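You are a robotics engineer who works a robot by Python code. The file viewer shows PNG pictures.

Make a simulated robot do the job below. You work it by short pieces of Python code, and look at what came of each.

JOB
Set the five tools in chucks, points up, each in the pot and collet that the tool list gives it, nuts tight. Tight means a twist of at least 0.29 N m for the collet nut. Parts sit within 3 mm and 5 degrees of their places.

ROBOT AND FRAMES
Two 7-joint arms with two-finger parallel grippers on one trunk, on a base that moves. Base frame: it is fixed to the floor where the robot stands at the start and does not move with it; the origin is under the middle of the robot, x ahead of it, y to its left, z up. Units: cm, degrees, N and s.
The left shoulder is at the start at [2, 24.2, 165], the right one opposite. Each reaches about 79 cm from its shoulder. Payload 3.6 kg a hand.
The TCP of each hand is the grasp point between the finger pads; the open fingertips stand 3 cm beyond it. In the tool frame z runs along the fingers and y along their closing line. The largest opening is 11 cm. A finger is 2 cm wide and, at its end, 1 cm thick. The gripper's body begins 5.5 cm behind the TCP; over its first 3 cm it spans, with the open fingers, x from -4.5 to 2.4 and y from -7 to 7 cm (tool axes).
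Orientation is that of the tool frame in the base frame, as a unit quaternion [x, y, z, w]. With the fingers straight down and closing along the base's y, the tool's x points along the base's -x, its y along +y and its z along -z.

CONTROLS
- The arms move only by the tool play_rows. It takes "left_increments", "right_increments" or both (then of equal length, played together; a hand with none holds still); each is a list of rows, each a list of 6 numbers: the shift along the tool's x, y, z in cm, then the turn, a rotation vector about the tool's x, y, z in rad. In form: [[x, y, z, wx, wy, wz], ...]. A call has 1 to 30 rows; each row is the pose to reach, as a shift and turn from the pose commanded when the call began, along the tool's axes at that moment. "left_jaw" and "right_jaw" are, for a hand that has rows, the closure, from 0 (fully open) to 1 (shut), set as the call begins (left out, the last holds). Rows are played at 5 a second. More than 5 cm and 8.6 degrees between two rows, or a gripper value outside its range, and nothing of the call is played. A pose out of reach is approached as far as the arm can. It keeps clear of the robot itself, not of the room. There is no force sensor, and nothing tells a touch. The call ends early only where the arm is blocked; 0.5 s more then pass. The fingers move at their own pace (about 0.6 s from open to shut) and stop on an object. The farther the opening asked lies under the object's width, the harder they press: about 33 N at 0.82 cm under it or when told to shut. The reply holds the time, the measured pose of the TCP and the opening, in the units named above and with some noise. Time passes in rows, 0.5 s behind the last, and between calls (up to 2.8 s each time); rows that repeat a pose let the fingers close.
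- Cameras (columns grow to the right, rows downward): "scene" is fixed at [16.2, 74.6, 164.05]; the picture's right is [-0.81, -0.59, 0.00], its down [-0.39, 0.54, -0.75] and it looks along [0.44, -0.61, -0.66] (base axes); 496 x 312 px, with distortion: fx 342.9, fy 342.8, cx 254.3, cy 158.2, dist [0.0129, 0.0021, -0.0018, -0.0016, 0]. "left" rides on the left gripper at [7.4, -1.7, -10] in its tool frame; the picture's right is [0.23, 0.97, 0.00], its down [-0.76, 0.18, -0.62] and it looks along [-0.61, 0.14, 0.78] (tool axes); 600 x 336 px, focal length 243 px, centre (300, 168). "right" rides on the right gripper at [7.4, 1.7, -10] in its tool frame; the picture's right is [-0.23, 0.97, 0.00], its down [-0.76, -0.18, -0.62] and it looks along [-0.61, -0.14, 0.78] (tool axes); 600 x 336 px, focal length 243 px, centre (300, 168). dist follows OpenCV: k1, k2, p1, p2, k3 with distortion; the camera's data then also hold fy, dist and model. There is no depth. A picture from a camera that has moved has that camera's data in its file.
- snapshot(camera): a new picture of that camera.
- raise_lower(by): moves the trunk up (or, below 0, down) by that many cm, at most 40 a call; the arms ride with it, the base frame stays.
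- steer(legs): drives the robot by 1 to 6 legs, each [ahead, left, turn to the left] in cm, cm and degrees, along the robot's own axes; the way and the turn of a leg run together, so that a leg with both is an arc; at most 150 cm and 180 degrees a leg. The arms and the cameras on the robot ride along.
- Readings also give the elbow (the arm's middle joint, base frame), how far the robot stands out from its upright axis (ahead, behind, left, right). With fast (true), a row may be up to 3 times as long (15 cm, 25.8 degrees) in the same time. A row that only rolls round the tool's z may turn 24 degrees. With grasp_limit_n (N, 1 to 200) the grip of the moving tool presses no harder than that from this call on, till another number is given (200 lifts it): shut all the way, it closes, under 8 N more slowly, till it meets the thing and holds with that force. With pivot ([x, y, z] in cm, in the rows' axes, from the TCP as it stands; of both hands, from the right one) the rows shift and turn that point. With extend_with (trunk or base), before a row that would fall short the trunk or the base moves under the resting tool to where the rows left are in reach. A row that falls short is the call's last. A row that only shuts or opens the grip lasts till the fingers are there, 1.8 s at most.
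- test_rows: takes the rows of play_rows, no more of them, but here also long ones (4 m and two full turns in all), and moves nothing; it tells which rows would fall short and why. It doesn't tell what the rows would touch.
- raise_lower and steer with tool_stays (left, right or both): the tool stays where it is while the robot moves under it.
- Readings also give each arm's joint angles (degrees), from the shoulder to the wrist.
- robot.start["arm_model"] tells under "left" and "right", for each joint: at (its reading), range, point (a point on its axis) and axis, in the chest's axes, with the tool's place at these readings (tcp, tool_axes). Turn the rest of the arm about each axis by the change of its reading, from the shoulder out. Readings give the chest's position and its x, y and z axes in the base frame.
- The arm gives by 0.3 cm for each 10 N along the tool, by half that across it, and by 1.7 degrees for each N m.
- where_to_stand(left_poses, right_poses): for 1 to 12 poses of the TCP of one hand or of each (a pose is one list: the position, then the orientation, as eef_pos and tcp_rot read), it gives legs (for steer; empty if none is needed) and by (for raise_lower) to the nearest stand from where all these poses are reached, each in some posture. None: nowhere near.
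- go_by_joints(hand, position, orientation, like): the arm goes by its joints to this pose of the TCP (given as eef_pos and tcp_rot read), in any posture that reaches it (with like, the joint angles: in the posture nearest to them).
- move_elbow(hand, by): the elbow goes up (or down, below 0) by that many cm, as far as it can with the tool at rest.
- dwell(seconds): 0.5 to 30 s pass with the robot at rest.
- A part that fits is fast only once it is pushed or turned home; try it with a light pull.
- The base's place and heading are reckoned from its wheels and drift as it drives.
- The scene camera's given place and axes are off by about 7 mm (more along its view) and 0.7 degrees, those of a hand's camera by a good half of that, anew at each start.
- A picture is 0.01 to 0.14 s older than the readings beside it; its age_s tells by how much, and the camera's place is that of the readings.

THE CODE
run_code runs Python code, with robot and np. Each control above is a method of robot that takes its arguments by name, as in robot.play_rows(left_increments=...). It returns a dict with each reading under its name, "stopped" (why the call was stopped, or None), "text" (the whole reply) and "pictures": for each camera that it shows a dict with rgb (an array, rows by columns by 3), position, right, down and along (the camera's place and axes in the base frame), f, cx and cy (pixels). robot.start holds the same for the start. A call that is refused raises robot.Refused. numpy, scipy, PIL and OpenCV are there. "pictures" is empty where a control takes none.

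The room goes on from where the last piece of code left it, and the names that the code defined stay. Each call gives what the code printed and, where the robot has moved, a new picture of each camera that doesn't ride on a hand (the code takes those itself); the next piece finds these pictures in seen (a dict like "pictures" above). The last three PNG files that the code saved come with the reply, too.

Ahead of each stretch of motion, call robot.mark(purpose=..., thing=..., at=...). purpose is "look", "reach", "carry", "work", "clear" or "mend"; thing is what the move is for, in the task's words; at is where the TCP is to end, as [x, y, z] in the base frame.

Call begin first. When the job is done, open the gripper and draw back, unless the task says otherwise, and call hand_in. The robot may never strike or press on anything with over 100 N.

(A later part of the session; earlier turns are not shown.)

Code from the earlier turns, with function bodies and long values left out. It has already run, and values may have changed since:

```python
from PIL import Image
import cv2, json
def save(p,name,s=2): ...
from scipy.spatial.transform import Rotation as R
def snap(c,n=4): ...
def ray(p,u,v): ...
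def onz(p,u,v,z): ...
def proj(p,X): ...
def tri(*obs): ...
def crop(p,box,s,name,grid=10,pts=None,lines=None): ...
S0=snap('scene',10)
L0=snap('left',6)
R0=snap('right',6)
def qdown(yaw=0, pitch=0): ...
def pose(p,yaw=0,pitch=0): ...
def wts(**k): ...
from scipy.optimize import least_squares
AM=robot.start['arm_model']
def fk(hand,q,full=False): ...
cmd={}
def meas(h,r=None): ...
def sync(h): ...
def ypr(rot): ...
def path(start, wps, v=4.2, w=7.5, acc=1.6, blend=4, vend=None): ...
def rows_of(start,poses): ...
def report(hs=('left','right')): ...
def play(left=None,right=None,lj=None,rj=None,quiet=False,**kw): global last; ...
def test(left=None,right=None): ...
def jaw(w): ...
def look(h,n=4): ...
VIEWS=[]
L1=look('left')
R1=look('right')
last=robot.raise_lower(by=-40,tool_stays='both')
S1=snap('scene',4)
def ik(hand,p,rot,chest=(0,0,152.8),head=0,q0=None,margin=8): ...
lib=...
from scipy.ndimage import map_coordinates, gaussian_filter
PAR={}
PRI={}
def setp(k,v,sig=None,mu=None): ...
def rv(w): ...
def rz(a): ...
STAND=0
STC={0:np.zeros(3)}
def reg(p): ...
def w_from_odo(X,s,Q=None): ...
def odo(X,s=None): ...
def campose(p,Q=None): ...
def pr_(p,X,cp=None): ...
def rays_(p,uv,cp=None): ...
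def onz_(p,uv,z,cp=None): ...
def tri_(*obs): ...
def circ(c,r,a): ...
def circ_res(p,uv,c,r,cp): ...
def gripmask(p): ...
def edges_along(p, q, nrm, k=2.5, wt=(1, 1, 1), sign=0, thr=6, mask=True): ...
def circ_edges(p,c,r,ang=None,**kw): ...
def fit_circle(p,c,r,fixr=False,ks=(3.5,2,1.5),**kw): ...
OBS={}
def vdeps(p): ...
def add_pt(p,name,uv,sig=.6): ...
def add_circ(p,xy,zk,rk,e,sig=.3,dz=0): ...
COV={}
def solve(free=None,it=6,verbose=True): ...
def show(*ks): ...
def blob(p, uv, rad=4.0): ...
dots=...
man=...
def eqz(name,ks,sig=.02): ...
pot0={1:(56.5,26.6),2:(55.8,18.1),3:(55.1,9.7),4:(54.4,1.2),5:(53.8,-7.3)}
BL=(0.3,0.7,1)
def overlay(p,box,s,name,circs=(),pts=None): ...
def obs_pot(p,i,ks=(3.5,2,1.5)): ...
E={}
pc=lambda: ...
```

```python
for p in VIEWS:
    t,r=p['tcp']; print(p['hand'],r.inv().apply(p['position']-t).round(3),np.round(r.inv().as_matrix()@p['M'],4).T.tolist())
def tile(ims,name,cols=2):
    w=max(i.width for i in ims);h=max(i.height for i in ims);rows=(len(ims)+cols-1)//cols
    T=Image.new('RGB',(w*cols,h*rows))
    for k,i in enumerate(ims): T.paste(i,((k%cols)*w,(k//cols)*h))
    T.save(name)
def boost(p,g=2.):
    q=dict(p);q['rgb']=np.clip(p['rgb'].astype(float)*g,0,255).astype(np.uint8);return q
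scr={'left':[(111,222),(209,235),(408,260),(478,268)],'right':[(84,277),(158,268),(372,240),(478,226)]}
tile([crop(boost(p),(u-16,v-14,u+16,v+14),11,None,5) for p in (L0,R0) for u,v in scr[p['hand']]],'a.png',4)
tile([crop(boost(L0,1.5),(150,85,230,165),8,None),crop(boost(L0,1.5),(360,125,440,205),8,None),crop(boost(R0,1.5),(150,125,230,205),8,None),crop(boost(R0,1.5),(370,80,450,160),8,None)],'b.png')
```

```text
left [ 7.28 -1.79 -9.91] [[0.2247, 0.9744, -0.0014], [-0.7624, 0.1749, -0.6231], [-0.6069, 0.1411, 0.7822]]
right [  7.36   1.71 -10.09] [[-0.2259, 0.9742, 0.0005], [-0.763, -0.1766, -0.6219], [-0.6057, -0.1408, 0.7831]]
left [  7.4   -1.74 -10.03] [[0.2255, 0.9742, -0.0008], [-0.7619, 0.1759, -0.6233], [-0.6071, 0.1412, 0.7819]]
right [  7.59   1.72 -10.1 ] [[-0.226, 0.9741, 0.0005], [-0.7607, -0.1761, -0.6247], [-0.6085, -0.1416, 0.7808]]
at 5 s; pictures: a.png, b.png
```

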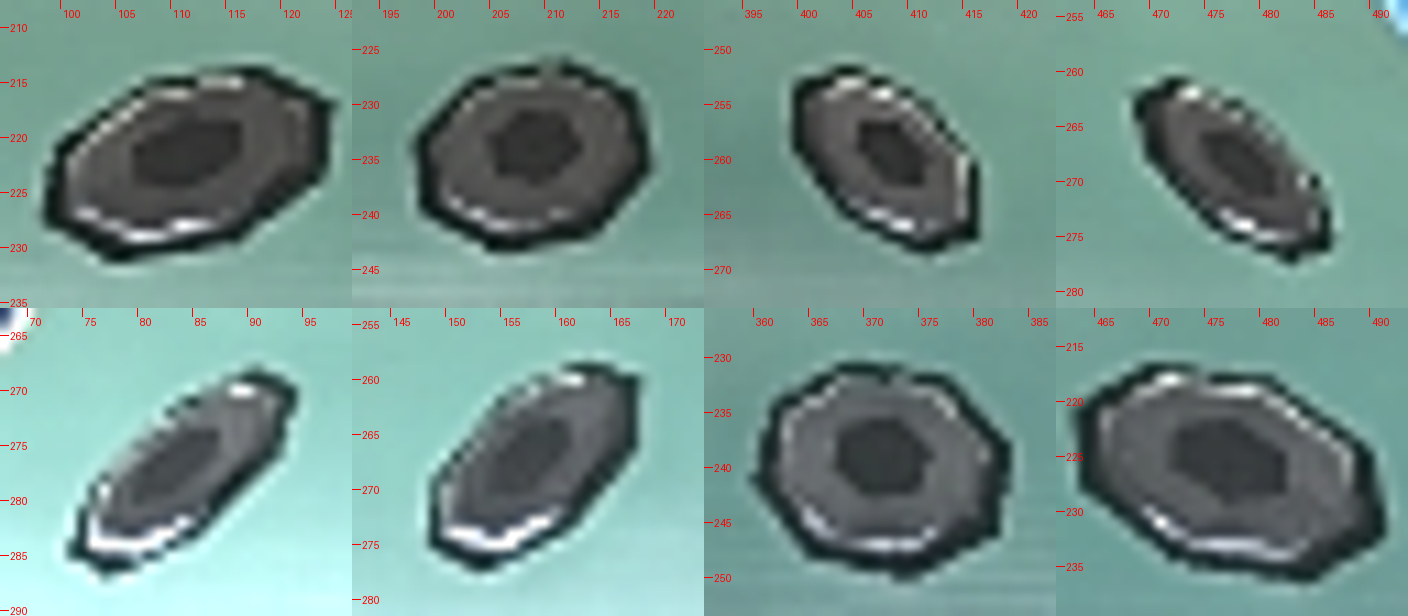

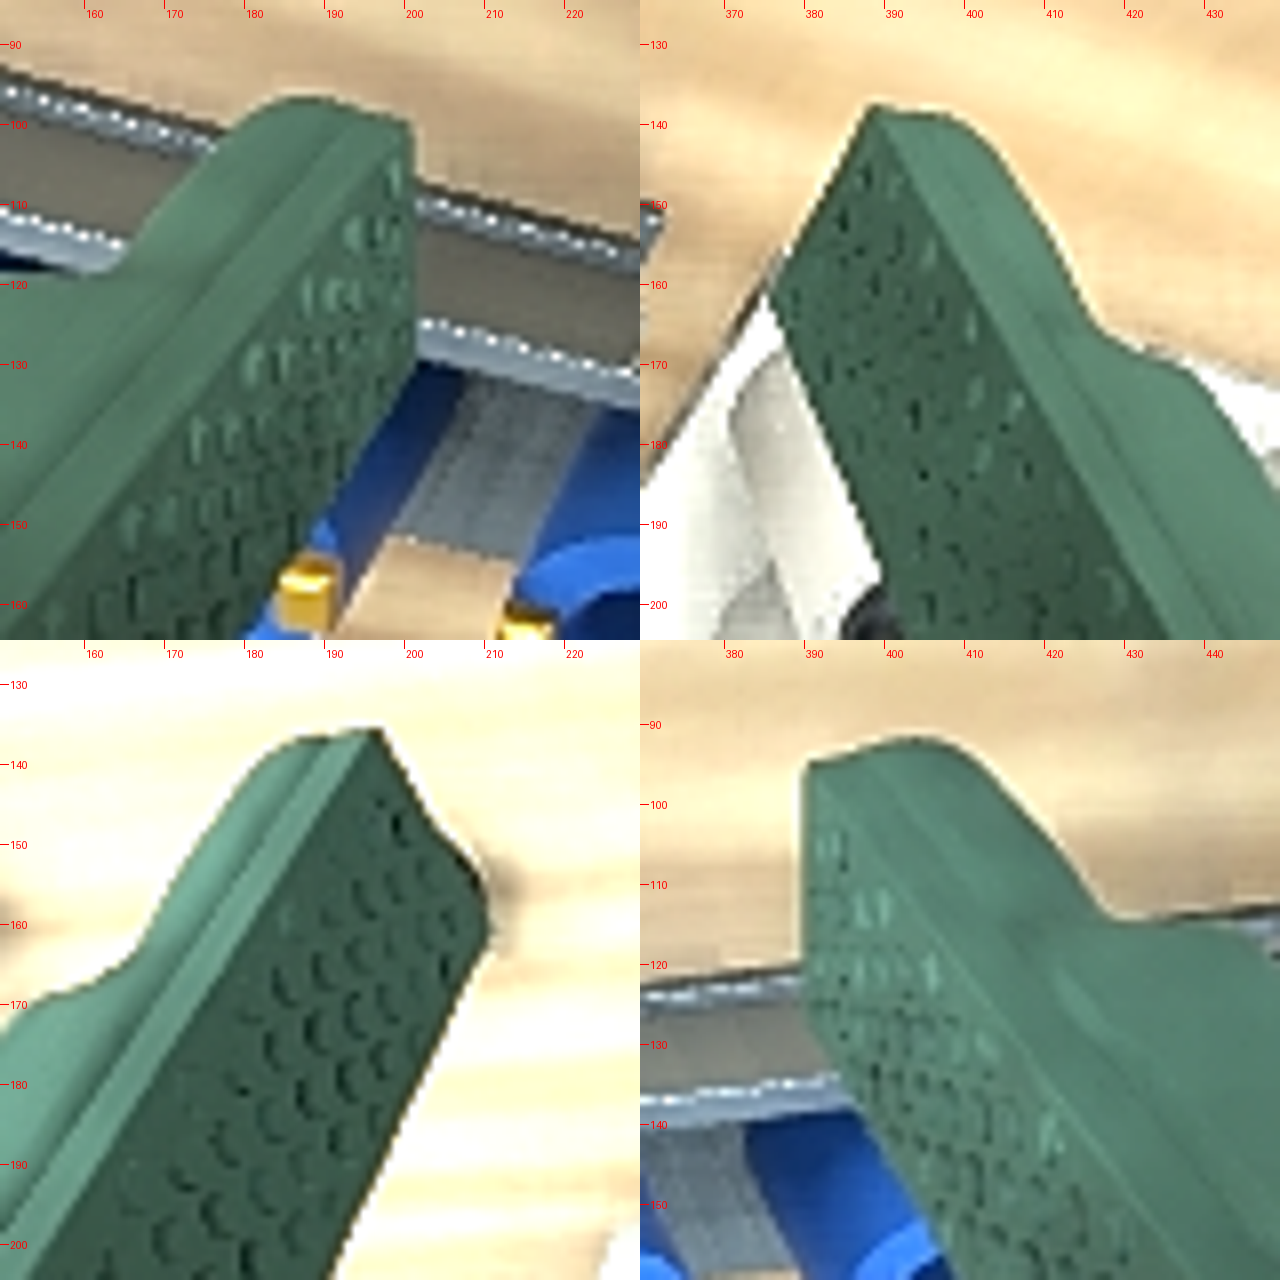

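```python
lib2=r'''
NOM={}
for h,s in(('left',-1),('right',1)):
    al=np.array([-0.6070,-s*0.1408,0.7821]);al/=np.linalg.norm(al);ri=np.array([-s*0.2260,0.9741,0]);ri-=al*(ri@al);ri/=np.linalg.norm(ri)
    NOM[h]=(np.array([7.4,s*1.72,-10]),np.array([ri,np.cross(al,ri),al]).T)
def fuse(p,usecmd=True):
    h=p['hand'];t,M=NOM[h]
    if 'raw' not in p: p['raw']=(p['position'].copy(),p['M'].copy(),p['tcp'])
    o,Mc,tcp=p['raw']; Rt=R.from_matrix(Mc@M.T); ct=(o-Rt.apply(t),Rt); p['camtcp']=ct
    l=[ct,tcp]+([p['cmd']] if usecmd and 'cmd' in p else [])
    P=np.mean([a for a,b in l],0);Rm=R.concatenate([b for a,b in l]).mean()
    p['tcp']=(P,Rm);p['position']=P+Rm.apply(t);p['M']=Rm.as_matrix()@M
def toolcam(h,Q=None):
    Q=Q or PAR;c=Q['cam_'+h];t,M=NOM[h];return t+M@c[3:],M@rv(np.radians(c[:3]))
def tcp_of(p):
    v=PAR['v%d'%p['id']];P,Rm=p['tcp'];P=P+v[3:];Rm=R.from_rotvec(np.radians(v[:3]))*Rm;s=p['stand']
    if s: P=w_from_odo(P,s);Rm=R.from_matrix(rz(PAR['s%d'%s][2]))*Rm
    return P,Rm
def line_edges(p,A,B,cp,n=14,**kw):
    q=pr_(p,np.linspace(A,B,n),cp);t=q[-1]-q[0];t/=np.linalg.norm(t);return edges_along(p,q,np.tile([t[1],-t[0]],(n,1)),**kw)
def line_res(p,e,A,B,cp):
    a,b=pr_(p,np.array([A,B]),cp);t=(b-a)/np.linalg.norm(b-a);d=e-a;return d[:,0]*t[1]-d[:,1]*t[0]
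def look(h,n=4,usecmd=True):
    p=snap(h,n); p['hand']=h; p['tcp']=meas(h); p['cmd']=cmd[h]; p['w']=last[h+'_width']; p['t']=last['t']
    VIEWS.append(p); p['id']=len(VIEWS)-1; reg(p); fuse(p,usecmd); return p
'''
exec(lib2)
for p in VIEWS:
    fuse(p)
    if 'cmd' in p: print(p['camtcp'][0]-p['cmd'][0],p['raw'][2][0]-p['cmd'][0],np.degrees((p['camtcp'][1]*p['cmd'][1].inv()).as_rotvec()))
setp('screw',[2.4,-6.2,2.6,4.9],[.3,2,2,2]);setp('pad',[1,3],[.05,.08]);setp('body',[2.4,-5.5],[.1,.1])
SC={'left':[(111.5,221.5),(209.3,233.7),(408.5,259.5),(478.5,268.4)],'right':[(83.3,277.2),(157.4,267.3),(371.7,238.9),(477.7,225.2)]}
for p in (L0,R0):
    h=p['hand'];uv=np.array(SC[h])
    OBS[(h,'screws')]=(['cam_'+h,'screw'],lambda Q,p=p,h=h,uv=uv:(pr_(p,np.array([[Q['screw'][0],y,Q['screw'][1]] for y in(-Q['screw'][3],-Q['screw'][2],Q['screw'][2],Q['screw'][3])]),toolcam(h,Q))-uv).ravel()/.4)
solve();show('screw','cam_left','cam_right')
def pad_lines(w,Q):
    a,z=Q['pad'];L={}
    for s in(-1,1):
        y=s*w/2;L[s,'tip']=([a*.8,y,z],[-a*.8,y,z]);L[s,'far']=([-a,y,z-.3],[-a,y,z-3.5]);L[s,'near']=([a,y,z-.3],[a,y,z-3.5])
    return L
def obs_pads(p,add=True,which=('tip','far','near'),w=None):
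    h=p['hand'];w=w or p['w'];pts=[]
    for k,(A,B) in pad_lines(w,PAR).items():
        if k[1] not in which: continue
        e=line_edges(p,A,B,toolcam(h),k=3,wt=None,mask=False,thr=8)
        if len(e)<8: continue
        r=line_res(p,e,A,B,toolcam(h));e=e[np.abs(r-np.median(r))<.6];pts.append(e);print(p['id'],k,len(e),round(np.median(r),2),end='; ')
        if add and len(e)>=7: OBS[(p['id'],'pad',k)]=(['cam_'+h,'pad'],lambda Q,e=e,k=k:line_res(p,e,*pad_lines(w,Q)[k],toolcam(h,Q))/.8)
    print();return np.vstack(pts)
eL=obs_pads(L1);eR=obs_pads(R1);obs_pads(R0);obs_pads(L0)
solve();show('screw','pad','cam_left','cam_right','potz','pot1','pot5')
eL=obs_pads(L1);eR=obs_pads(R1);obs_pads(R0);obs_pads(L0)
solve();show('screw','pad','cam_left','cam_right','potz','pot1','pot5')
ims=[]
for p,e in((L1,eL),(R1,eR)):
    ims.append(crop(boost(p,1.4),(130,85,450,205),4,None,pts=e,lines=[pr_(p,np.array(l),toolcam(p['hand'])) for l in pad_lines(p['w'],PAR).values()]))
tile(ims,'a.png',1)
```

```text
[0.04 0.12 0.04] [0.04 0.13 0.01] [0.06 0.11 0.16]
[-0.12 -0.04  0.08] [ 0.05 -0.04 -0.03] [-0.07 -0.22  0.18]
rms 0.29 worst [(0.7, (1, 'blockd')), (0.6, (-2, 'blutop')), (0.6, (1, 'blutop')), (0.5, (-1, 'drillbase')), (0.5, (-1, 'drilltip'))]
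  screw [2.536, -6.761, 2.518, 4.594] +- [0.19, 0.202, 0.081, 0.148]
  cam_left [0.327, 0.027, 0.506, 0.215, 0.064, -0.245] +- [0.153, 0.093, 0.059, 0.056, 0.157, 0.166]
  cam_right [-0.23, 0.228, -0.141, 0.335, 0.022, 0.265] +- [0.142, 0.084, 0.058, 0.069, 0.157, 0.163]
2 (-1, 'near') 3 0.44; 
3 (1, 'near') 4 -0.58; 
1 (-1, 'tip') 10 -2.56; 1 (1, 'tip') 11 2.86; 1 (1, 'near') 4 -0.16; 
0 (-1, 'far') 7 -2.8; 0 (-1, 'near') 6 0.01; 
rms 0.29 worst [(0.7, (1, 'blockd')), (0.6, (-2, 'blutop')), (0.5, (-1, 'drillbase')), (0.5, (-1, 'drilltip')), (0.5, (-1, 'rackC'))]
  screw [2.44, -6.533, 2.451, 4.472] +- [0.083, 0.079, 0.02, 0.035]
  pad [0.978, 2.932] +- [0.048, 0.073]
  cam_left [0.331, 0.015, 0.507, 0.205, 0.048, 0.15] +- [0.151, 0.087, 0.059, 0.024, 0.072, 0.07]
  cam_right [-0.227, 0.255, -0.141, 0.329, 0.006, 0.646] +- [0.14, 0.082, 0.058, 0.03, 0.071, 0.071]
  potz [90.154] +- [0.108]
  pot1 [56.871, 27.142] +- [0.106, 0.06]
  pot5 [54.099, -7.227] +- [0.1, 0.056]
2 (-1, 'tip') 12 -0.56; 2 (-1, 'far') 12 -0.56; 2 (-1, 'near') 10 -0.31; 2 (1, 'tip') 14 1.45; 2 (1, 'far') 14 1.12; 2 (1, 'near') 13 0.76; 
3 (-1, 'tip') 12 -1.64; 3 (-1, 'near') 13 -1.25; 3 (1, 'tip') 13 0.21; 3 (1, 'far') 14 0.26; 3 (1, 'near') 8 -0.14; 
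1 (-1, 'tip') 9 -1.3; 1 (-1, 'far') 14 -1.34; 1 (-1, 'near') 13 -1.17; 1 (1, 'tip') 14 0.03; 1 (1, 'far') 11 -0.19; 
0 (-1, 'tip') 7 -0.49; 0 (-1, 'far') 13 -0.46; 0 (-1, 'near') 0 1.07; 0 (1, 'tip') 14 1.41; 0 (1, 'far') 13 1.11; 0 (1, 'near') 11 0.61; 
rms 0.28 worst [(0.7, (1, 'blockd')), (0.6, (-2, 'blutop')), (0.5, (-1, 'drillbase')), (0.5, (-1, 'drilltip')), (0.5, (-1, 'rackC'))]
  screw [2.314, -6.378, 2.485, 4.534] +- [0.028, 0.075, 0.013, 0.022]
  pad [0.961, 2.908] +- [0.005, 0.073]
  cam_left [0.344, 0.05, 0.478, 0.166, 0.023, 0.27] +- [0.13, 0.06, 0.049, 0.016, 0.053, 0.058]
  cam_right [-0.226, 0.28, -0.157, 0.367, -0.021, 0.767] +- [0.126, 0.068, 0.047, 0.018, 0.052, 0.058]
  potz [90.066] +- [0.103]
  pot1 [56.902, 27.14] +- [0.079, 0.047]
  pot5 [54.15, -7.201] +- [0.076, 0.048]
at 5 s; pictures: a.png
```

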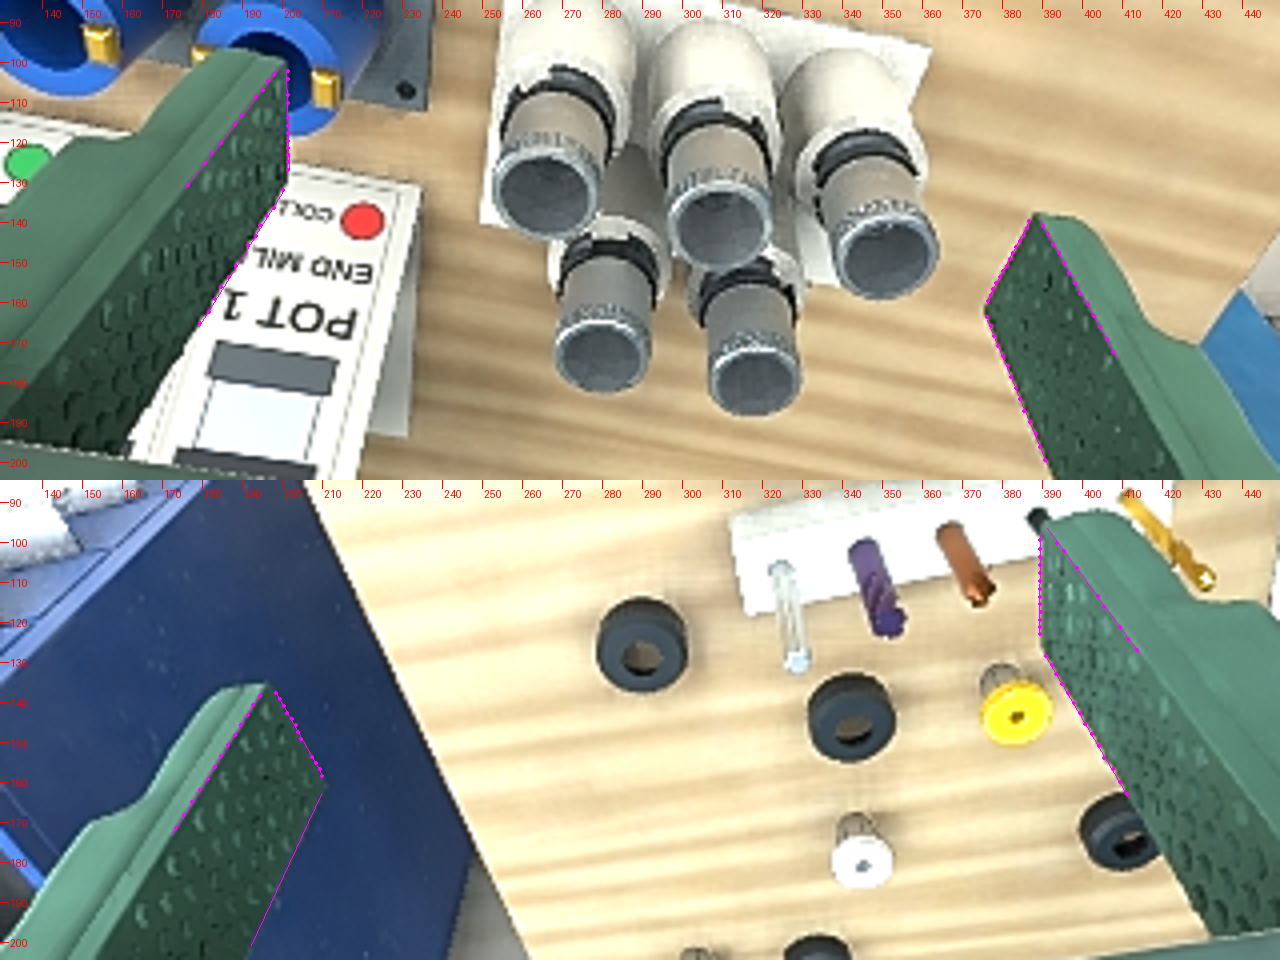

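```python
for h in('left','right'): PRI['cam_'+h]=(np.zeros(6),np.array([.3]*3+[.25,.25,.5]))
setp('padgap',0,.1)
def pad_lines(w,Q):
    a,z=Q['pad'];L={}
    for s in(-1,1):
        y=s*(w/2+Q['padgap'][0]);L[s,'tip']=([a*.8,y,z],[-a*.8,y,z]);L[s,'far']=([-a,y,z-.3],[-a,y,z-3.5]);L[s,'near']=([a,y,z-.3],[a,y,z-3.5])
    return L
for k in list(OBS):
    if len(k)==3 and k[1]=='pad': OBS[k][0].append('padgap')
ch={'a':((351.3,149.8),(167.3,250)),'b':((309.8,141),(189.5,231.5)),'c':((265.8,133),(210.3,215.3)),'d':((317.7,180),(159.8,224)),'e':((280,174),(181,208.3))}
X={k:tri_((L1,a),(S0,b)) for k,(a,b) in ch.items()};print(X)
setp('chz',np.mean([x[2] for x in X.values()]));setp('chri',1.6)
for k in ch: setp('ch'+k,X[k][:2])
def obs_ch(p,k,ks=(2.5,1.5,1.5),zk='chz',pre='ch'):
    f=fit_circle(p,np.r_[PAR[pre+k],PAR[zk]],PAR['chri'][0],ks=ks,sign=1,thr=6)
    if f and len(f[2])>=14:
        add_circ(p,pre+k,zk,'chri',f[2],sig=.3 if p['hand']!='scene' else .5); print(p['id'],k,f[0],round(f[1],3),len(f[2]),round(f[3],2)); return f[2]
    return np.zeros((0,2))
e1=np.vstack([obs_ch(L1,k) for k in ch]);e0=np.vstack([obs_ch(S0,k,(1.5,1.5)) for k in ch])
solve();show('padgap','pad','cam_left','cam_right','potz','pot1','pot5','chz','chri',*['ch'+k for k in ch],*man)
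cc=[(np.r_[PAR['ch'+k],PAR['chz']],r) for k in ch for r in (PAR['chri'][0],1.95)]+[(np.r_[PAR['ch'+k],PAR['chz']-4.3],2.3) for k in ch]+[(np.r_[PAR['ch'+k],PAR['chz']-5.8],2.75) for k in ch]
overlay(L1,(235,65,375,200),9,'a.png',cc,e1);overlay(S0,(135,195,240,305),9,'b.png',cc,e0)
zt=PAR['rackA'][2]-.3
print('table',[onz_(p,uv,zt) for p,uv in ((S1,(408,114.5)),(S0,(282,66)),(L1,(498.5,70.5)),(L1,(230,0)),(R0,(78,114)),(R0,(400,62)),(L0,(592,168)))])
```

```text
{'a': array([58.5 , 52.24, 96.47]), 'b': array([57.94, 45.61, 96.45]), 'c': array([57.43, 38.93, 96.31]), 'd': array([65.53, 48.24, 96.27]), 'e': array([64.96, 41.7 , 96.33])}
2 a [58.65 52.09 96.36] 1.833 39 0.3
2 b [57.99 45.59 96.36] 1.65 42 0.17
2 c [57.46 38.93 96.36] 1.644 42 0.15
2 d [65.59 48.35 96.36] 1.873 36 0.28
2 e [65.02 41.55 96.36] 1.805 43 0.37
-1 a [58.56 52.16 96.36] 1.592 48 0.14
-1 b [57.99 45.45 96.36] 1.586 47 0.22
-1 c [57.53 38.8  96.36] 1.584 48 0.23
-1 d [65.62 48.22 96.36] 1.653 44 0.17
-1 e [65.04 41.57 96.36] 1.583 46 0.16
rms 0.37 worst [(1.4, (2, 'chd', 'chri')), (1.2, (2, 'cha', 'chri')), (1.0, (2, 'che', 'chri')), (0.8, (2, 'chc', 'chri')), (0.8, (2, 'chb', 'chri'))]
  padgap [0.094] +- [0.069]
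  pad [0.977, 2.982] +- [0.013, 0.076]
  cam_left [0.472, 0.074, 0.49, 0.164, 0.042, 0.081] +- [0.127, 0.06, 0.048, 0.016, 0.057, 0.184]
  cam_right [-0.117, 0.262, -0.177, 0.378, -0.008, 0.586] +- [0.124, 0.068, 0.046, 0.02, 0.057, 0.178]
  potz [90.212] +- [0.192]
  pot1 [56.695, 27.117] +- [0.122, 0.047]
  pot5 [53.952, -7.181] +- [0.121, 0.049]
  chz [96.674] +- [0.227]
  chri [1.709] +- [0.01]
  cha [58.323, 52.04] +- [0.149, 0.078]
  chb [57.687, 45.53] +- [0.146, 0.058]
  chc [57.196, 38.906] +- [0.143, 0.048]
  chd [65.237, 48.27] +- [0.174, 0.071]
  che [64.659, 41.548] +- [0.17, 0.054]
  drilltip [66.346, -20.214, 94.702] +- [0.15, 0.083, 0.212]
  whitetop [85.7, -36.748, 86.027] +- [0.233, 0.15, 0.248]
  yeltop [77.278, -26.523, 86.028] +- [0.216, 0.134, 0.248]
  grntop [94.617, -50.543, 86.028] +- [0.303, 0.207, 0.248]
  blutop [46.921, -52.223, 86.028] +- [0.137, 0.146, 0.248]
  drillbase [66.444, -20.21, 85.554] +- [0.161, 0.085, 0.22]
  blockc [64.663, -17.872, 85.526] +- [0.158, 0.081, 0.22]
  blockd [62.804, -38.764, 85.535] +- [0.173, 0.118, 0.22]
  rackA [54.856, 56.039, 82.624] +- [0.16, 0.126, 0.249]
  rackB [67.562, 34.516, 82.624] +- [0.2, 0.101, 0.249]
  rackC [53.154, 35.65, 82.624] +- [0.164, 0.108, 0.25]
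  screwA [60.316, 30.846, 82.79] +- [0.203, 0.13, 0.295]
  screwB [53.771, 31.39, 82.79] +- [0.175, 0.121, 0.295]
  screwC [56.893, -11.408, 82.79] +- [0.174, 0.115, 0.294]
table [array([ 35.69, -56.88,  82.32]), array([101.38, -61.98,  82.32]), array([46.84, 79.28, 82.32]), array([42.71, 31.2 , 82.32]), array([ 35.87, -56.78,  82.32]), array([39.63,  1.58, 82.32]), array([46.64, 78.63, 82.32])]
at 5 s; pictures: a.png, b.png
```

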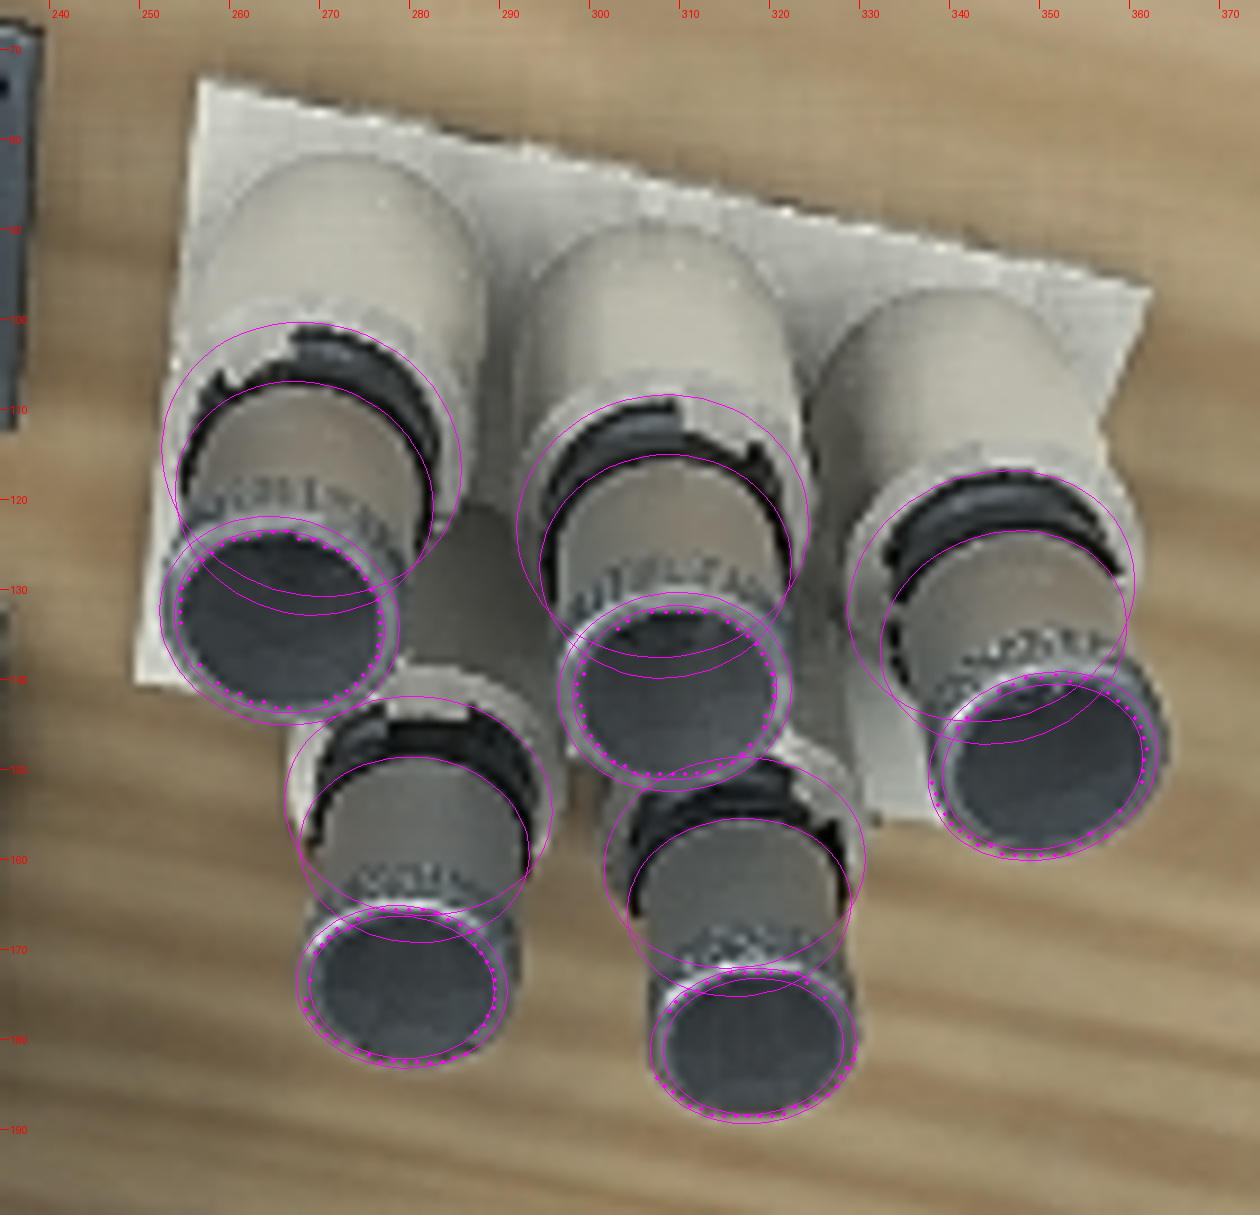

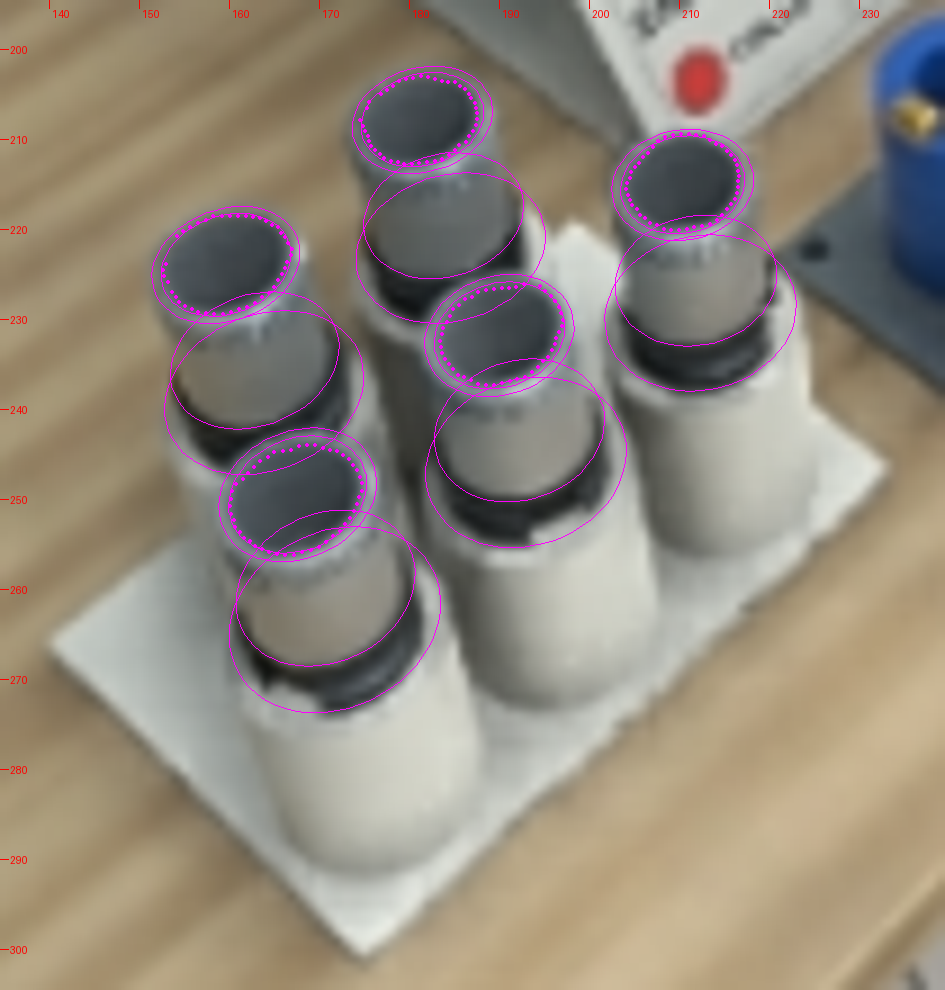

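```python
for k in ch: OBS.pop((2,'ch'+k,'chri'),None)
PAR['chri'][0]=1.63
def obs_ch(p,k,ks=(1.5,1.2,1.2),zk='chz',pre='ch',ang=None):
    f=fit_circle(p,np.r_[PAR[pre+k],PAR[zk]],PAR['chri'][0],fixr=True,ks=ks,sign=1,thr=5,ang=ang)
    if f and len(f[2])>=14:
        add_circ(p,pre+k,zk,'chri',f[2],sig=.3 if p['hand']!='scene' else .5); print(p['id'],k,f[0],round(f[1],3),len(f[2]),round(f[3],2)); return f[2]
    return np.zeros((0,2))
for k in 'bc': obs_ch(L1,k)
solve()
for k in ch: obs_ch(L1,k)
solve(); show('chz','chri','potz',*['ch'+k for k in ch])
zt=82.3
nuts={k:onz_(R1,uv,zt+2.2) for k,uv in dict(C=(287.5,29),D=(290.2,128.5),A=(342.7,146),B=(334.5,209),E=(411.5,175)).items()};print(nuts)
print('leg foot',onz_(S0,(356,233.5),0),onz_(R0,(218,43),0),onz_(L0,(412,68),0),'cab',onz_(S1,(378,52.5),90))
from scipy.spatial import cKDTree
def reachtab(hand,N=1500000):
    m=AM[hand];rg=np.array(m['range'],float);rng=np.random.default_rng(0)
    lo=np.array([-30,rg[1,0]+5,-100,15]);hi=np.array([110,90,100,135]);q=lo+(hi-lo)*rng.random((N,4))
    W=np.tile(m['point'][5],(N,1)).astype(float);E=np.tile(m['point'][3],(N,1)).astype(float);F=np.tile(m['point'][5],(N,1))-np.array(m['point'][4])
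    for i in (3,2,1,0):
        a=np.array(m['axis'][i]);a/=np.linalg.norm(a);p=np.array(m['point'][i]);Ri=R.from_rotvec(np.radians(q[:,i]-m['at'][i])[:,None]*a)
        W=Ri.apply(W-p)+p;E=Ri.apply(E-p)+p;F=Ri.apply(F)
    F/=np.linalg.norm(F,axis=1)[:,None];ok=(F[:,2]<np.sin(np.radians(19)))&(W[:,0]>10)&(W[:,2]<5)
    return cKDTree(W[ok]),q[ok],E[ok]
RT={h:reachtab(h) for h in('left','right')}
def reachable(hand,P,base,cz):
    W=(np.atleast_2d(np.array(P,float))+[0,0,19]-[base[0],base[1],cz])@rz(base[2]);d,i=RT[hand][0].query(W);return d
far=[(77.3,-26.5,87),(85.7,-36.7,87),(94.6,-50.5,87),(46.9,-52.2,87)]+[(*n[:2],86) for n in nuts.values()]+[(66.4,-20.2,93),(65,-36.5,93),(66.4,-20.2,104),(65,-36.5,104)]
potp=[(*PAR['pot%d'%i],z) for i in(1,3,5) for z in(99,112)]
res=[]
for y in range(-30,11,2):
  for hd in range(0,70,5):
    for cz in range(120,150,3):
        x=40.35+.08*y-16;d=reachable('right',far+potp,(x,y,hd),cz);res.append((np.maximum(d-.8,0).sum(),x,y,hd,cz,d))
res.sort(key=lambda a:a[0])
for r in res[:12]: print(np.round(r[:5],1),r[5].round(0))
print('per-object trunk height')
res=[]
for y in range(-30,11,2):
  for hd in range(0,70,5):
        x=40.35+.08*y-16;d=np.min([reachable('right',far+potp,(x,y,hd),cz) for cz in range(115,155,3)],0);res.append((np.maximum(d-.8,0).sum(),x,y,hd,d))
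res.sort(key=lambda a:a[0])
for r in res[:12]: print(np.round(r[:4],1),r[4].round(0))
```

```text
2 b [57.69 45.55 96.67] 1.63 44 0.16
2 c [57.16 38.93 96.67] 1.63 46 0.16
rms 0.28 worst [(0.7, (1, 'blockd')), (0.7, (-2, 'blutop')), (0.6, (-1, 'drillbase')), (0.6, (1, 'blutop')), (0.5, (-1, 'drilltip'))]
2 a [58.16 52.11 96.85] 1.616 29 0.2
2 b [57.65 45.54 96.85] 1.616 44 0.17
2 c [57.11 38.95 96.85] 1.616 47 0.17
2 d [65.33 48.32 96.85] 1.616 34 0.64
2 e [64.74 41.7  96.85] 1.616 32 0.42
rms 0.31 worst [(1.1, (2, 'chd', 'chri')), (0.7, (2, 'che', 'chri')), (0.7, (-2, 'blutop')), (0.7, (1, 'blockd')), (0.6, (1, 'blutop'))]
  chz [96.785] +- [0.227]
  chri [1.632] +- [0.01]
  potz [90.206] +- [0.192]
  cha [58.176, 52.14] +- [0.148, 0.078]
  chb [57.644, 45.54] +- [0.145, 0.058]
  chc [57.119, 38.943] +- [0.143, 0.048]
  chd [65.289, 48.318] +- [0.174, 0.069]
  che [64.705, 41.694] +- [0.171, 0.054]
{'C': array([ 49.8 , -39.59,  84.5 ]), 'D': array([ 68.13, -45.42,  84.5 ]), 'A': array([ 76.18, -35.34,  84.5 ]), 'B': array([ 96.86, -41.85,  84.5 ]), 'E': array([ 90.23, -20.39,  84.5 ])}
leg foot [ 40.04 -53.36   0.  ] [ 41.4  -54.26   0.  ] [51.69 75.49  0.  ] cab [ 63.17 -88.43  90.  ]
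[ 23.7  23.9  -6.   25.  126. ] [0. 0. 6. 9. 2. 1. 0. 6. 0. 0. 1. 0. 1. 2. 2. 0. 1. 1. 2.]
[ 24.8  24.   -4.   20.  126. ] [1. 0. 8. 5. 2. 0. 0. 8. 0. 0. 0. 0. 1. 3. 3. 0. 1. 1. 1.]
[ 25.   23.7  -8.   30.  126. ] [ 0.  0.  4. 12.  4.  0.  0.  4.  0.  0.  0.  0.  0.  2.  1.  0.  0.  1.
  2.]
[ 25.   23.9  -6.   25.  129. ] [1. 0. 7. 9. 1. 0. 0. 7. 0. 0. 1. 1. 1. 3. 2. 0. 1. 0. 2.]
[ 25.4  24.2  -2.   20.  126. ] [1. 0. 9. 6. 1. 0. 0. 8. 0. 1. 1. 0. 1. 2. 1. 1. 1. 2. 3.]
[ 25.4  23.7  -8.   25.  126. ] [1. 0. 6. 8. 2. 0. 0. 6. 0. 1. 0. 0. 1. 4. 4. 0. 1. 0. 1.]
[ 25.6  23.6 -10.   30.  126. ] [ 0.  0.  4. 11.  3.  1.  0.  4.  0.  0.  1.  1.  2.  4.  3.  0.  1.  0.
  1.]
[ 26.  24.  -4.  25. 126.] [ 0.  1.  7. 10.  2.  1.  0.  6.  0.  0.  0.  0.  1.  1.  0.  0.  1.  2.
  3.]
[ 26.   24.2  -2.   20.  129. ] [ 0.  0. 10.  6.  1.  0.  0.  9.  1.  0.  0.  0.  0.  2.  1.  1.  0.  1.
  3.]
[ 26.1  23.7  -8.   25.  129. ] [0. 0. 7. 8. 1. 0. 0. 7. 0. 1. 0. 1. 1. 5. 4. 0. 1. 1. 0.]
[ 26.2  23.7  -8.   30.  129. ] [ 0.  0.  5. 12.  3.  0.  0.  5.  0.  0.  1.  0.  1.  2.  1.  0.  1.  0.
  2.]
[ 26.5  24.   -4.   20.  129. ] [1. 0. 9. 5. 0. 0. 0. 9. 1. 0. 0. 1. 0. 4. 3. 1. 1. 1. 1.]
per-object trunk height
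[15.7 24.2 -2.  20. ] [0. 0. 6. 6. 0. 0. 0. 6. 0. 0. 0. 0. 0. 1. 1. 0. 0. 0. 0.]
[16.  23.9 -6.  25. ] [0. 0. 4. 9. 1. 0. 0. 3. 0. 0. 0. 0. 0. 2. 2. 0. 0. 0. 0.]
[16.1 24.  -4.  25. ] [ 0.  0.  4. 10.  2.  0.  0.  4.  0.  0.  0.  0.  0.  1.  0.  0.  0.  0.
  0.]
[16.6 23.7 -8.  30. ] [ 0.  0.  2. 12.  3.  0.  0.  2.  0.  0.  0.  0.  0.  1.  1.  0.  0.  0.
  0.]
[ 17.1  23.6 -10.   30. ] [ 0.  0.  1. 11.  2.  0.  0.  1.  0.  0.  0.  0.  0.  3.  3.  0.  0.  0.
  0.]
[17.2 24.4  0.  20. ] [0. 0. 7. 7. 0. 0. 0. 6. 0. 0. 0. 0. 0. 0. 0. 0. 0. 0. 0.]
[17.2 24.5  2.  15. ] [0. 0. 9. 2. 0. 0. 0. 8. 0. 0. 0. 0. 0. 0. 1. 0. 0. 0. 0.]
[17.7 24.4  0.  15. ] [0. 0. 8. 2. 0. 0. 0. 8. 0. 0. 0. 0. 0. 2. 2. 0. 0. 0. 0.]
[17.7 24.  -4.  20. ] [0. 0. 6. 5. 0. 0. 0. 5. 0. 0. 0. 0. 0. 3. 3. 0. 0. 0. 0.]
[18.1 23.7 -8.  25. ] [0. 0. 3. 8. 0. 0. 0. 3. 0. 0. 0. 0. 0. 4. 4. 0. 0. 0. 0.]
[ 18.4  23.4 -12.   30. ] [ 0.  0.  1. 10.  1.  0.  0.  1.  0.  0.  0.  0.  0.  5.  5.  0.  0.  0.
  0.]
[18.7 23.9 -6.  30. ] [ 0.  0.  2. 13.  4.  0.  0.  2.  0.  0.  0.  0.  0.  0.  0.  0.  0.  0.
  0.]
at 5 s; pictures: none, as the robot has not moved
```

```python
lp=[(*PAR['ch'+k],z) for k in 'acd' for z in(96.5,106)]+[(*PAR['pot%d'%i],z) for i in(1,3,4,5) for z in(96.5,105)]
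for b in ((23.5,-4),):
  for hd in (-15,-10,-5,0,5,10,15,20):
    for cz in (129,135,141,147):
        print(b,hd,cz,reachable('left',lp,(*b,hd),cz).round(0).astype(int))
def chain(hand,pts,base,cz,q0=None):
    for p,r in pts:
        q0,e,el=ik(hand,p,r,(base[0],base[1],cz),base[2],q0,margin=4); print('  ',np.round(p,1),ypr(r).round(),q0.round().astype(int),round(e,2),el.round())
for hd,cz in((-5,141),(5,138)):
    print(hd,cz);chain('left',[(p,qdown(-5 if i<6 else -95)) for i,p in enumerate(lp)],(23.5,-4,hd),cz)
```

```text
(23.5, -4) -15 129 [1 1 1 0 0 0 0 2 0 3 1 1 0 0]
(23.5, -4) -15 135 [0 1 1 0 0 0 0 0 0 1 0 1 0 1]
(23.5, -4) -15 141 [0 0 0 1 0 0 0 0 1 0 1 1 0 0]
(23.5, -4) -15 147 [0 1 0 1 0 0 0 0 0 0 0 0 0 1]
(23.5, -4) -10 129 [0 1 0 1 0 0 0 0 0 1 0 1 0 1]
(23.5, -4) -10 135 [0 1 1 1 0 0 0 0 1 0 1 0 0 1]
(23.5, -4) -10 141 [0 0 0 0 0 0 0 0 0 0 0 0 0 0]
(23.5, -4) -10 147 [0 0 0 0 0 0 1 0 0 0 0 0 0 0]
(23.5, -4) -5 129 [0 0 0 0 0 0 0 0 1 0 1 0 1 0]
(23.5, -4) -5 135 [0 0 0 0 0 0 0 0 1 1 0 1 0 0]
(23.5, -4) -5 141 [0 0 0 0 0 0 0 1 1 1 1 1 1 0]
(23.5, -4) -5 147 [0 0 0 0 0 0 1 0 0 1 1 1 0 0]
(23.5, -4) 0 129 [0 0 0 1 0 0 1 0 1 1 1 1 1 1]
(23.5, -4) 0 135 [0 1 0 0 0 0 0 0 0 1 0 0 1 1]
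(23.5, -4) 0 141 [0 0 0 0 0 1 0 1 0 0 0 0 0 1]
(23.5, -4) 0 147 [0 0 0 0 0 0 1 0 0 0 0 0 1 1]
(23.5, -4) 5 129 [1 0 0 0 0 0 1 1 0 0 0 1 1 1]
(23.5, -4) 5 135 [0 0 0 0 0 0 1 0 1 0 0 1 0 1]
(23.5, -4) 5 141 [0 1 0 1 0 0 0 0 1 1 0 1 0 0]
(23.5, -4) 5 147 [0 0 0 0 0 0 0 0 1 1 0 0 1 0]
(23.5, -4) 10 129 [0 1 0 0 0 0 0 1 1 1 0 0 0 1]
(23.5, -4) 10 135 [0 0 0 0 1 0 0 0 0 1 0 1 0 1]
(23.5, -4) 10 141 [0 0 0 0 0 1 0 0 1 0 1 1 0 0]
(23.5, -4) 10 147 [0 0 0 0 1 0 1 1 0 0 0 0 1 1]
(23.5, -4) 15 129 [0 0 1 1 0 1 0 0 1 1 1 1 1 0]
(23.5, -4) 15 135 [0 0 0 1 0 0 0 0 0 1 0 1 1 0]
(23.5, -4) 15 141 [0 0 0 1 0 0 0 1 0 0 1 0 0 1]
(23.5, -4) 15 147 [0 0 0 0 3 0 0 0 0 1 1 0 0 0]
(23.5, -4) 20 129 [0 1 0 1 0 0 1 1 0 1 1 0 1 1]
(23.5, -4) 20 135 [0 0 1 1 0 0 0 0 1 0 1 0 0 1]
(23.5, -4) 20 141 [0 0 0 1 2 0 0 1 0 0 1 1 0 1]
(23.5, -4) 20 147 [1 0 0 0 4 0 1 0 0 0 1 0 1 0]
-5 141
   [58.2 52.1 96.5] [-5. -0.  0.] [   3   33   29   75   65 -116    6] 0.0 [ 33.  38. 116.]
   [ 58.2  52.1 106. ] [-5. -0.  0.] [  -1   43   28   88   90 -135   28] 0.0 [ 32.  42. 119.]
   [57.1 38.9 96.5] [-5. -0.  0.] [  -7   28   16   99   71 -122   33] 0.0 [ 28.  35. 114.]
   [ 57.1  38.9 106. ] [-5. -0.  0.] [  -9   46   13  112   97 -132   55] 0.0 [ 29.  43. 120.]
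   [65.3 48.3 96.5] [-5. -0.  0.] [  14   43    1   65   74 -104   15] 0.0 [ 38.  40. 120.]
   [ 65.3  48.3 106. ] [-5. -0.  0.] [  13   53    1   80   92 -120   32] 0.0 [ 37.  44. 123.]
   [56.7 27.1 96.5] [-95.  -0.   0.] [  -2   45  -20  110   76 -108  -28] 0.0 [ 32.  41. 118.]
   [ 56.7  27.1 105. ] [-95.  -0.   0.] [   4   56  -21  121   93 -117  -13] 0.0 [ 34.  45. 123.]
   [55.3 10.  96.5] [-95.  -0.   0.] [  11   27  -42  111   71 -123   -1] 0.0 [ 36.  32. 113.]
   [ 55.3  10.  105. ] [-95.  -0.   0.] [  25   35  -50  122   95 -137   22] 0.0 [ 42.  35. 118.]
   [54.7  1.4 96.5] [-95.  -0.   0.] [  23   20  -59  104   72 -122   13] 0.0 [ 41.  27. 114.]
   [ 54.7   1.4 105. ] [-95.  -0.   0.] [  37   24  -65  116   95 -134   33] 0.0 [ 47.  29. 118.]
   [54.  -7.2 96.5] [-95.  -0.   0.] [  34    9  -72   93   74 -116   21] 0.0 [ 46.  21. 115.]
   [ 54.   -7.2 105. ] [-95.  -0.   0.] [  46   11  -76  104   94 -128   38] 0.0 [ 51.  21. 120.]
5 138
   [58.2 52.1 96.5] [-5. -0.  0.] [  19   32   14   71   66 -121   10] 0.0 [ 33.  38. 114.]
   [ 58.2  52.1 106. ] [-5. -0.  0.] [  20   42    8   83   92 -141   33] 0.0 [ 32.  42. 117.]
   [57.1 38.9 96.5] [-5. -0.  0.] [   8   29    1   96   76 -129   39] 0.0 [ 29.  36. 112.]
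   [ 57.1  38.9 106. ] [-5. -0.  0.] [  14   47   -9  106  104 -138   61] 0.0 [ 29.  44. 118.]
   [65.3 48.3 96.5] [-5. -0.  0.] [  33   39  -18   58   76 -106   17] 0.0 [ 38.  40. 119.]
   [ 65.3  48.3 106. ] [-5. -0.  0.] [  37   46  -20   72   93 -124   33] 0.0 [ 37.  43. 122.]
   [56.7 27.1 96.5] [-95.  -0.   0.] [  17   42  -36  106   82 -115  -25] 0.0 [ 31.  41. 116.]
   [ 56.7  27.1 105. ] [-95.  -0.   0.] [  28   50  -40  116  101 -126  -10] 0.0 [ 33.  44. 120.]
   [55.3 10.  96.5] [-95.  -0.   0.] [  26   24  -55  107   80 -126    3] 0.0 [ 37.  32. 112.]
   [ 55.3  10.  105. ] [-95.  -0.   0.] [  42   29  -63  117  102 -135   22] 0.0 [ 42.  35. 118.]
   [54.7  1.4 96.5] [-95.  -0.   0.] [  35   15  -70  100   81 -122   14] 0.0 [ 42.  27. 113.]
   [ 54.7   1.4 105. ] [-95.  -0.   0.] [  50   17  -74  110  101 -130   31] 0.0 [ 47.  29. 119.]
   [54.  -7.2 96.5] [-95.  -0.   0.] [  43    2  -80   89   81 -116   20] 0.0 [ 45.  20. 115.]
   [ 54.   -7.2 105. ] [-95.  -0.   0.] [  55    3  -82   99  100 -125   34] 0.0 [ 49.  21. 121.]
at 5 s; pictures: none, as the robot has not moved
```

```python
def hyp(hand,pts,base,cz):
    c=np.array(last['chest position']);out=[]
    Rh=R.from_euler('z',base[2],degrees=True)
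    for p,r in pts: out.append((Rh.inv().apply(np.array(p,float)-[base[0],base[1],cz])+c,Rh.inv()*r))
    try: print(robot.test_rows(**{hand+'_increments':rows_of(cmd[hand],out)})['text'])
    except robot.Refused as e: print('refused',e)
C=lambda k,z,y:((*PAR['ch'+k],z),qdown(y)); Pt=lambda i,z,y:((*PAR['pot%d'%i],z),qdown(y))
for hd,cz in((20,138),(20,132),(10,138),(0,140)):
    print('LEFT',hd,cz)
    hyp('left',[C('c',105,20),C('c',96.5,20),C('c',105,20),Pt(3,105,-40),Pt(5,105,-95),Pt(5,96.5,-95),Pt(4,105,-95),C('d',105,-40),C('d',96.5,-40),C('d',105,-40),Pt(1,105,-95),Pt(1,96.5,-95)],(23.5,-4,hd),cz)
for hd,cz in((20,138),(20,132),(25,132),(25,128)):
    print('RIGHT',hd,cz)
    hyp('right',[((66,-30,105),qdown(0)),((77.3,-26.5,87),qdown(0)),((85.7,-36.7,87),qdown(0)),((90.2,-20.4,86),qdown(0)),((66.4,-20.2,103),qdown(0)),Pt(5,110,20),Pt(5,100,20),Pt(3,112,30),Pt(1,110,40),Pt(1,100,40),Pt(3,112,30),((50,-39.6,100),qdown(0)),((50,-39.6,86),qdown(0)),((46.9,-52.2,87),qdown(0))],(23.5,-4,hd),cz)
```

```text
LEFT 20 138
every row is in reach
LEFT 20 132
every row is in reach
LEFT 10 138
every row is in reach
LEFT 0 140
every row is in reach
RIGHT 20 138
right hand would fall short: row 3, 4, 9, 10, 12 (row 3: the arm is stretched; short by 2.4 cm and 0.0 degrees; another posture of the arm reaches the last pose; with extend_with the robot looks for a place from which the rows are in reach)
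RIGHT 20 132
right hand would fall short: row 4, 9, 10, 12, 13, 14 (row 4: the arm is stretched; short by 8.6 cm and 0.0 degrees; another posture of the arm reaches the last pose; with extend_with the robot looks for a place from which the rows are in reach)
RIGHT 25 132
right hand would fall short: row 4, 12, 13, 14 (row 4: the arm is stretched; short by 1.1 cm and 0.0 degrees; another posture of the arm reaches the last pose; with extend_with the robot looks for a place from which the rows are in reach)
RIGHT 25 128
right hand would fall short: row 12, 13, 14 (row 12: joint 4 at its end (1 is at the shoulder); short by 32.0 cm and 18.0 degrees; another posture of the arm reaches the last pose; with extend_with the robot looks for a place from which the rows are in reach)
at 5 s; pictures: scene
```

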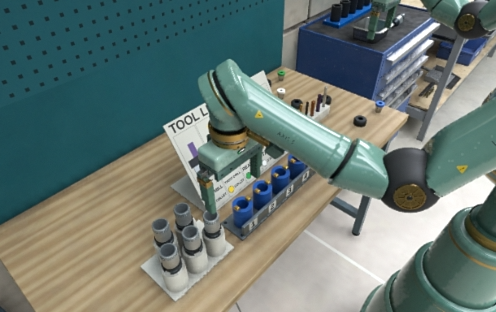

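```python
robot.mark(purpose='reach',thing='chucks',at=[51,42,109])
sync('left');sync('right')
pl=path(cmd['left'],[((51,42,109),qdown(-5))]); test(pl)
play(pl)
L2=look('left');save(L2,'a.png')
last=robot.steer(legs=[[23.3,-3.9,0]],tool_stays='left');print(last['text'])
STAND=1;STC[1]=np.array([23.5,-4,0]);setp('s1',[0,0,0],[1,1,1])
L3=look('left',usecmd=False);R2=look('right',usecmd=False);save(L3,'b.png');save(R2,'c.png')
```

```text
every row is in reach
t 6.3 rows 5
left pos [ 50.9   42.07 108.91] ypr [-4.81 -0.23 -0.01] err [-0.1   0.07 -0.09] rerr [0.01 0.23 0.19] w 10.99 q [  40   21   -5   45   52 -105   16] elbow [ 23  35 132]
t: 11.9
left_eef_pos: [50.85, 41.84, 108.81]
left_tcp_rot: [0.042, 0.999, 0.0, -0.001]
left_width: 10.99
left_joint angles: [-10.5, 26.6, 19.7, 103.7, 73.0, -125.2, 28.1]
left_elbow: [23.05, 35.15, 125.16]
right_eef_pos: [73.15, -41.79, 121.94]
right_tcp_rot: [0.042, 0.999, 0.0, 0.001]
right_width: 10.98
right_joint angles: [40.7, 7.5, 16.3, 75.2, 61.5, -156.0, 52.1]
right_elbow: [47.45, -32.84, 131.05]
trunk travel left (down, up): [-63.9, 12.4]
robot x, y, heading: [23.12, -3.85, -0.2]
stands out: [56.0, 30.5, 53.0, 45.0]
chest position: [23.4, -4.03, 152.59]
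chest axes: [[1.0, -0.0005, -0.0041], [0.0005, 1.0, 0.0001], [0.0041, -0.0001, 1.0]]
at 12 s; pictures: scene, a.png, b.png, c.png
```

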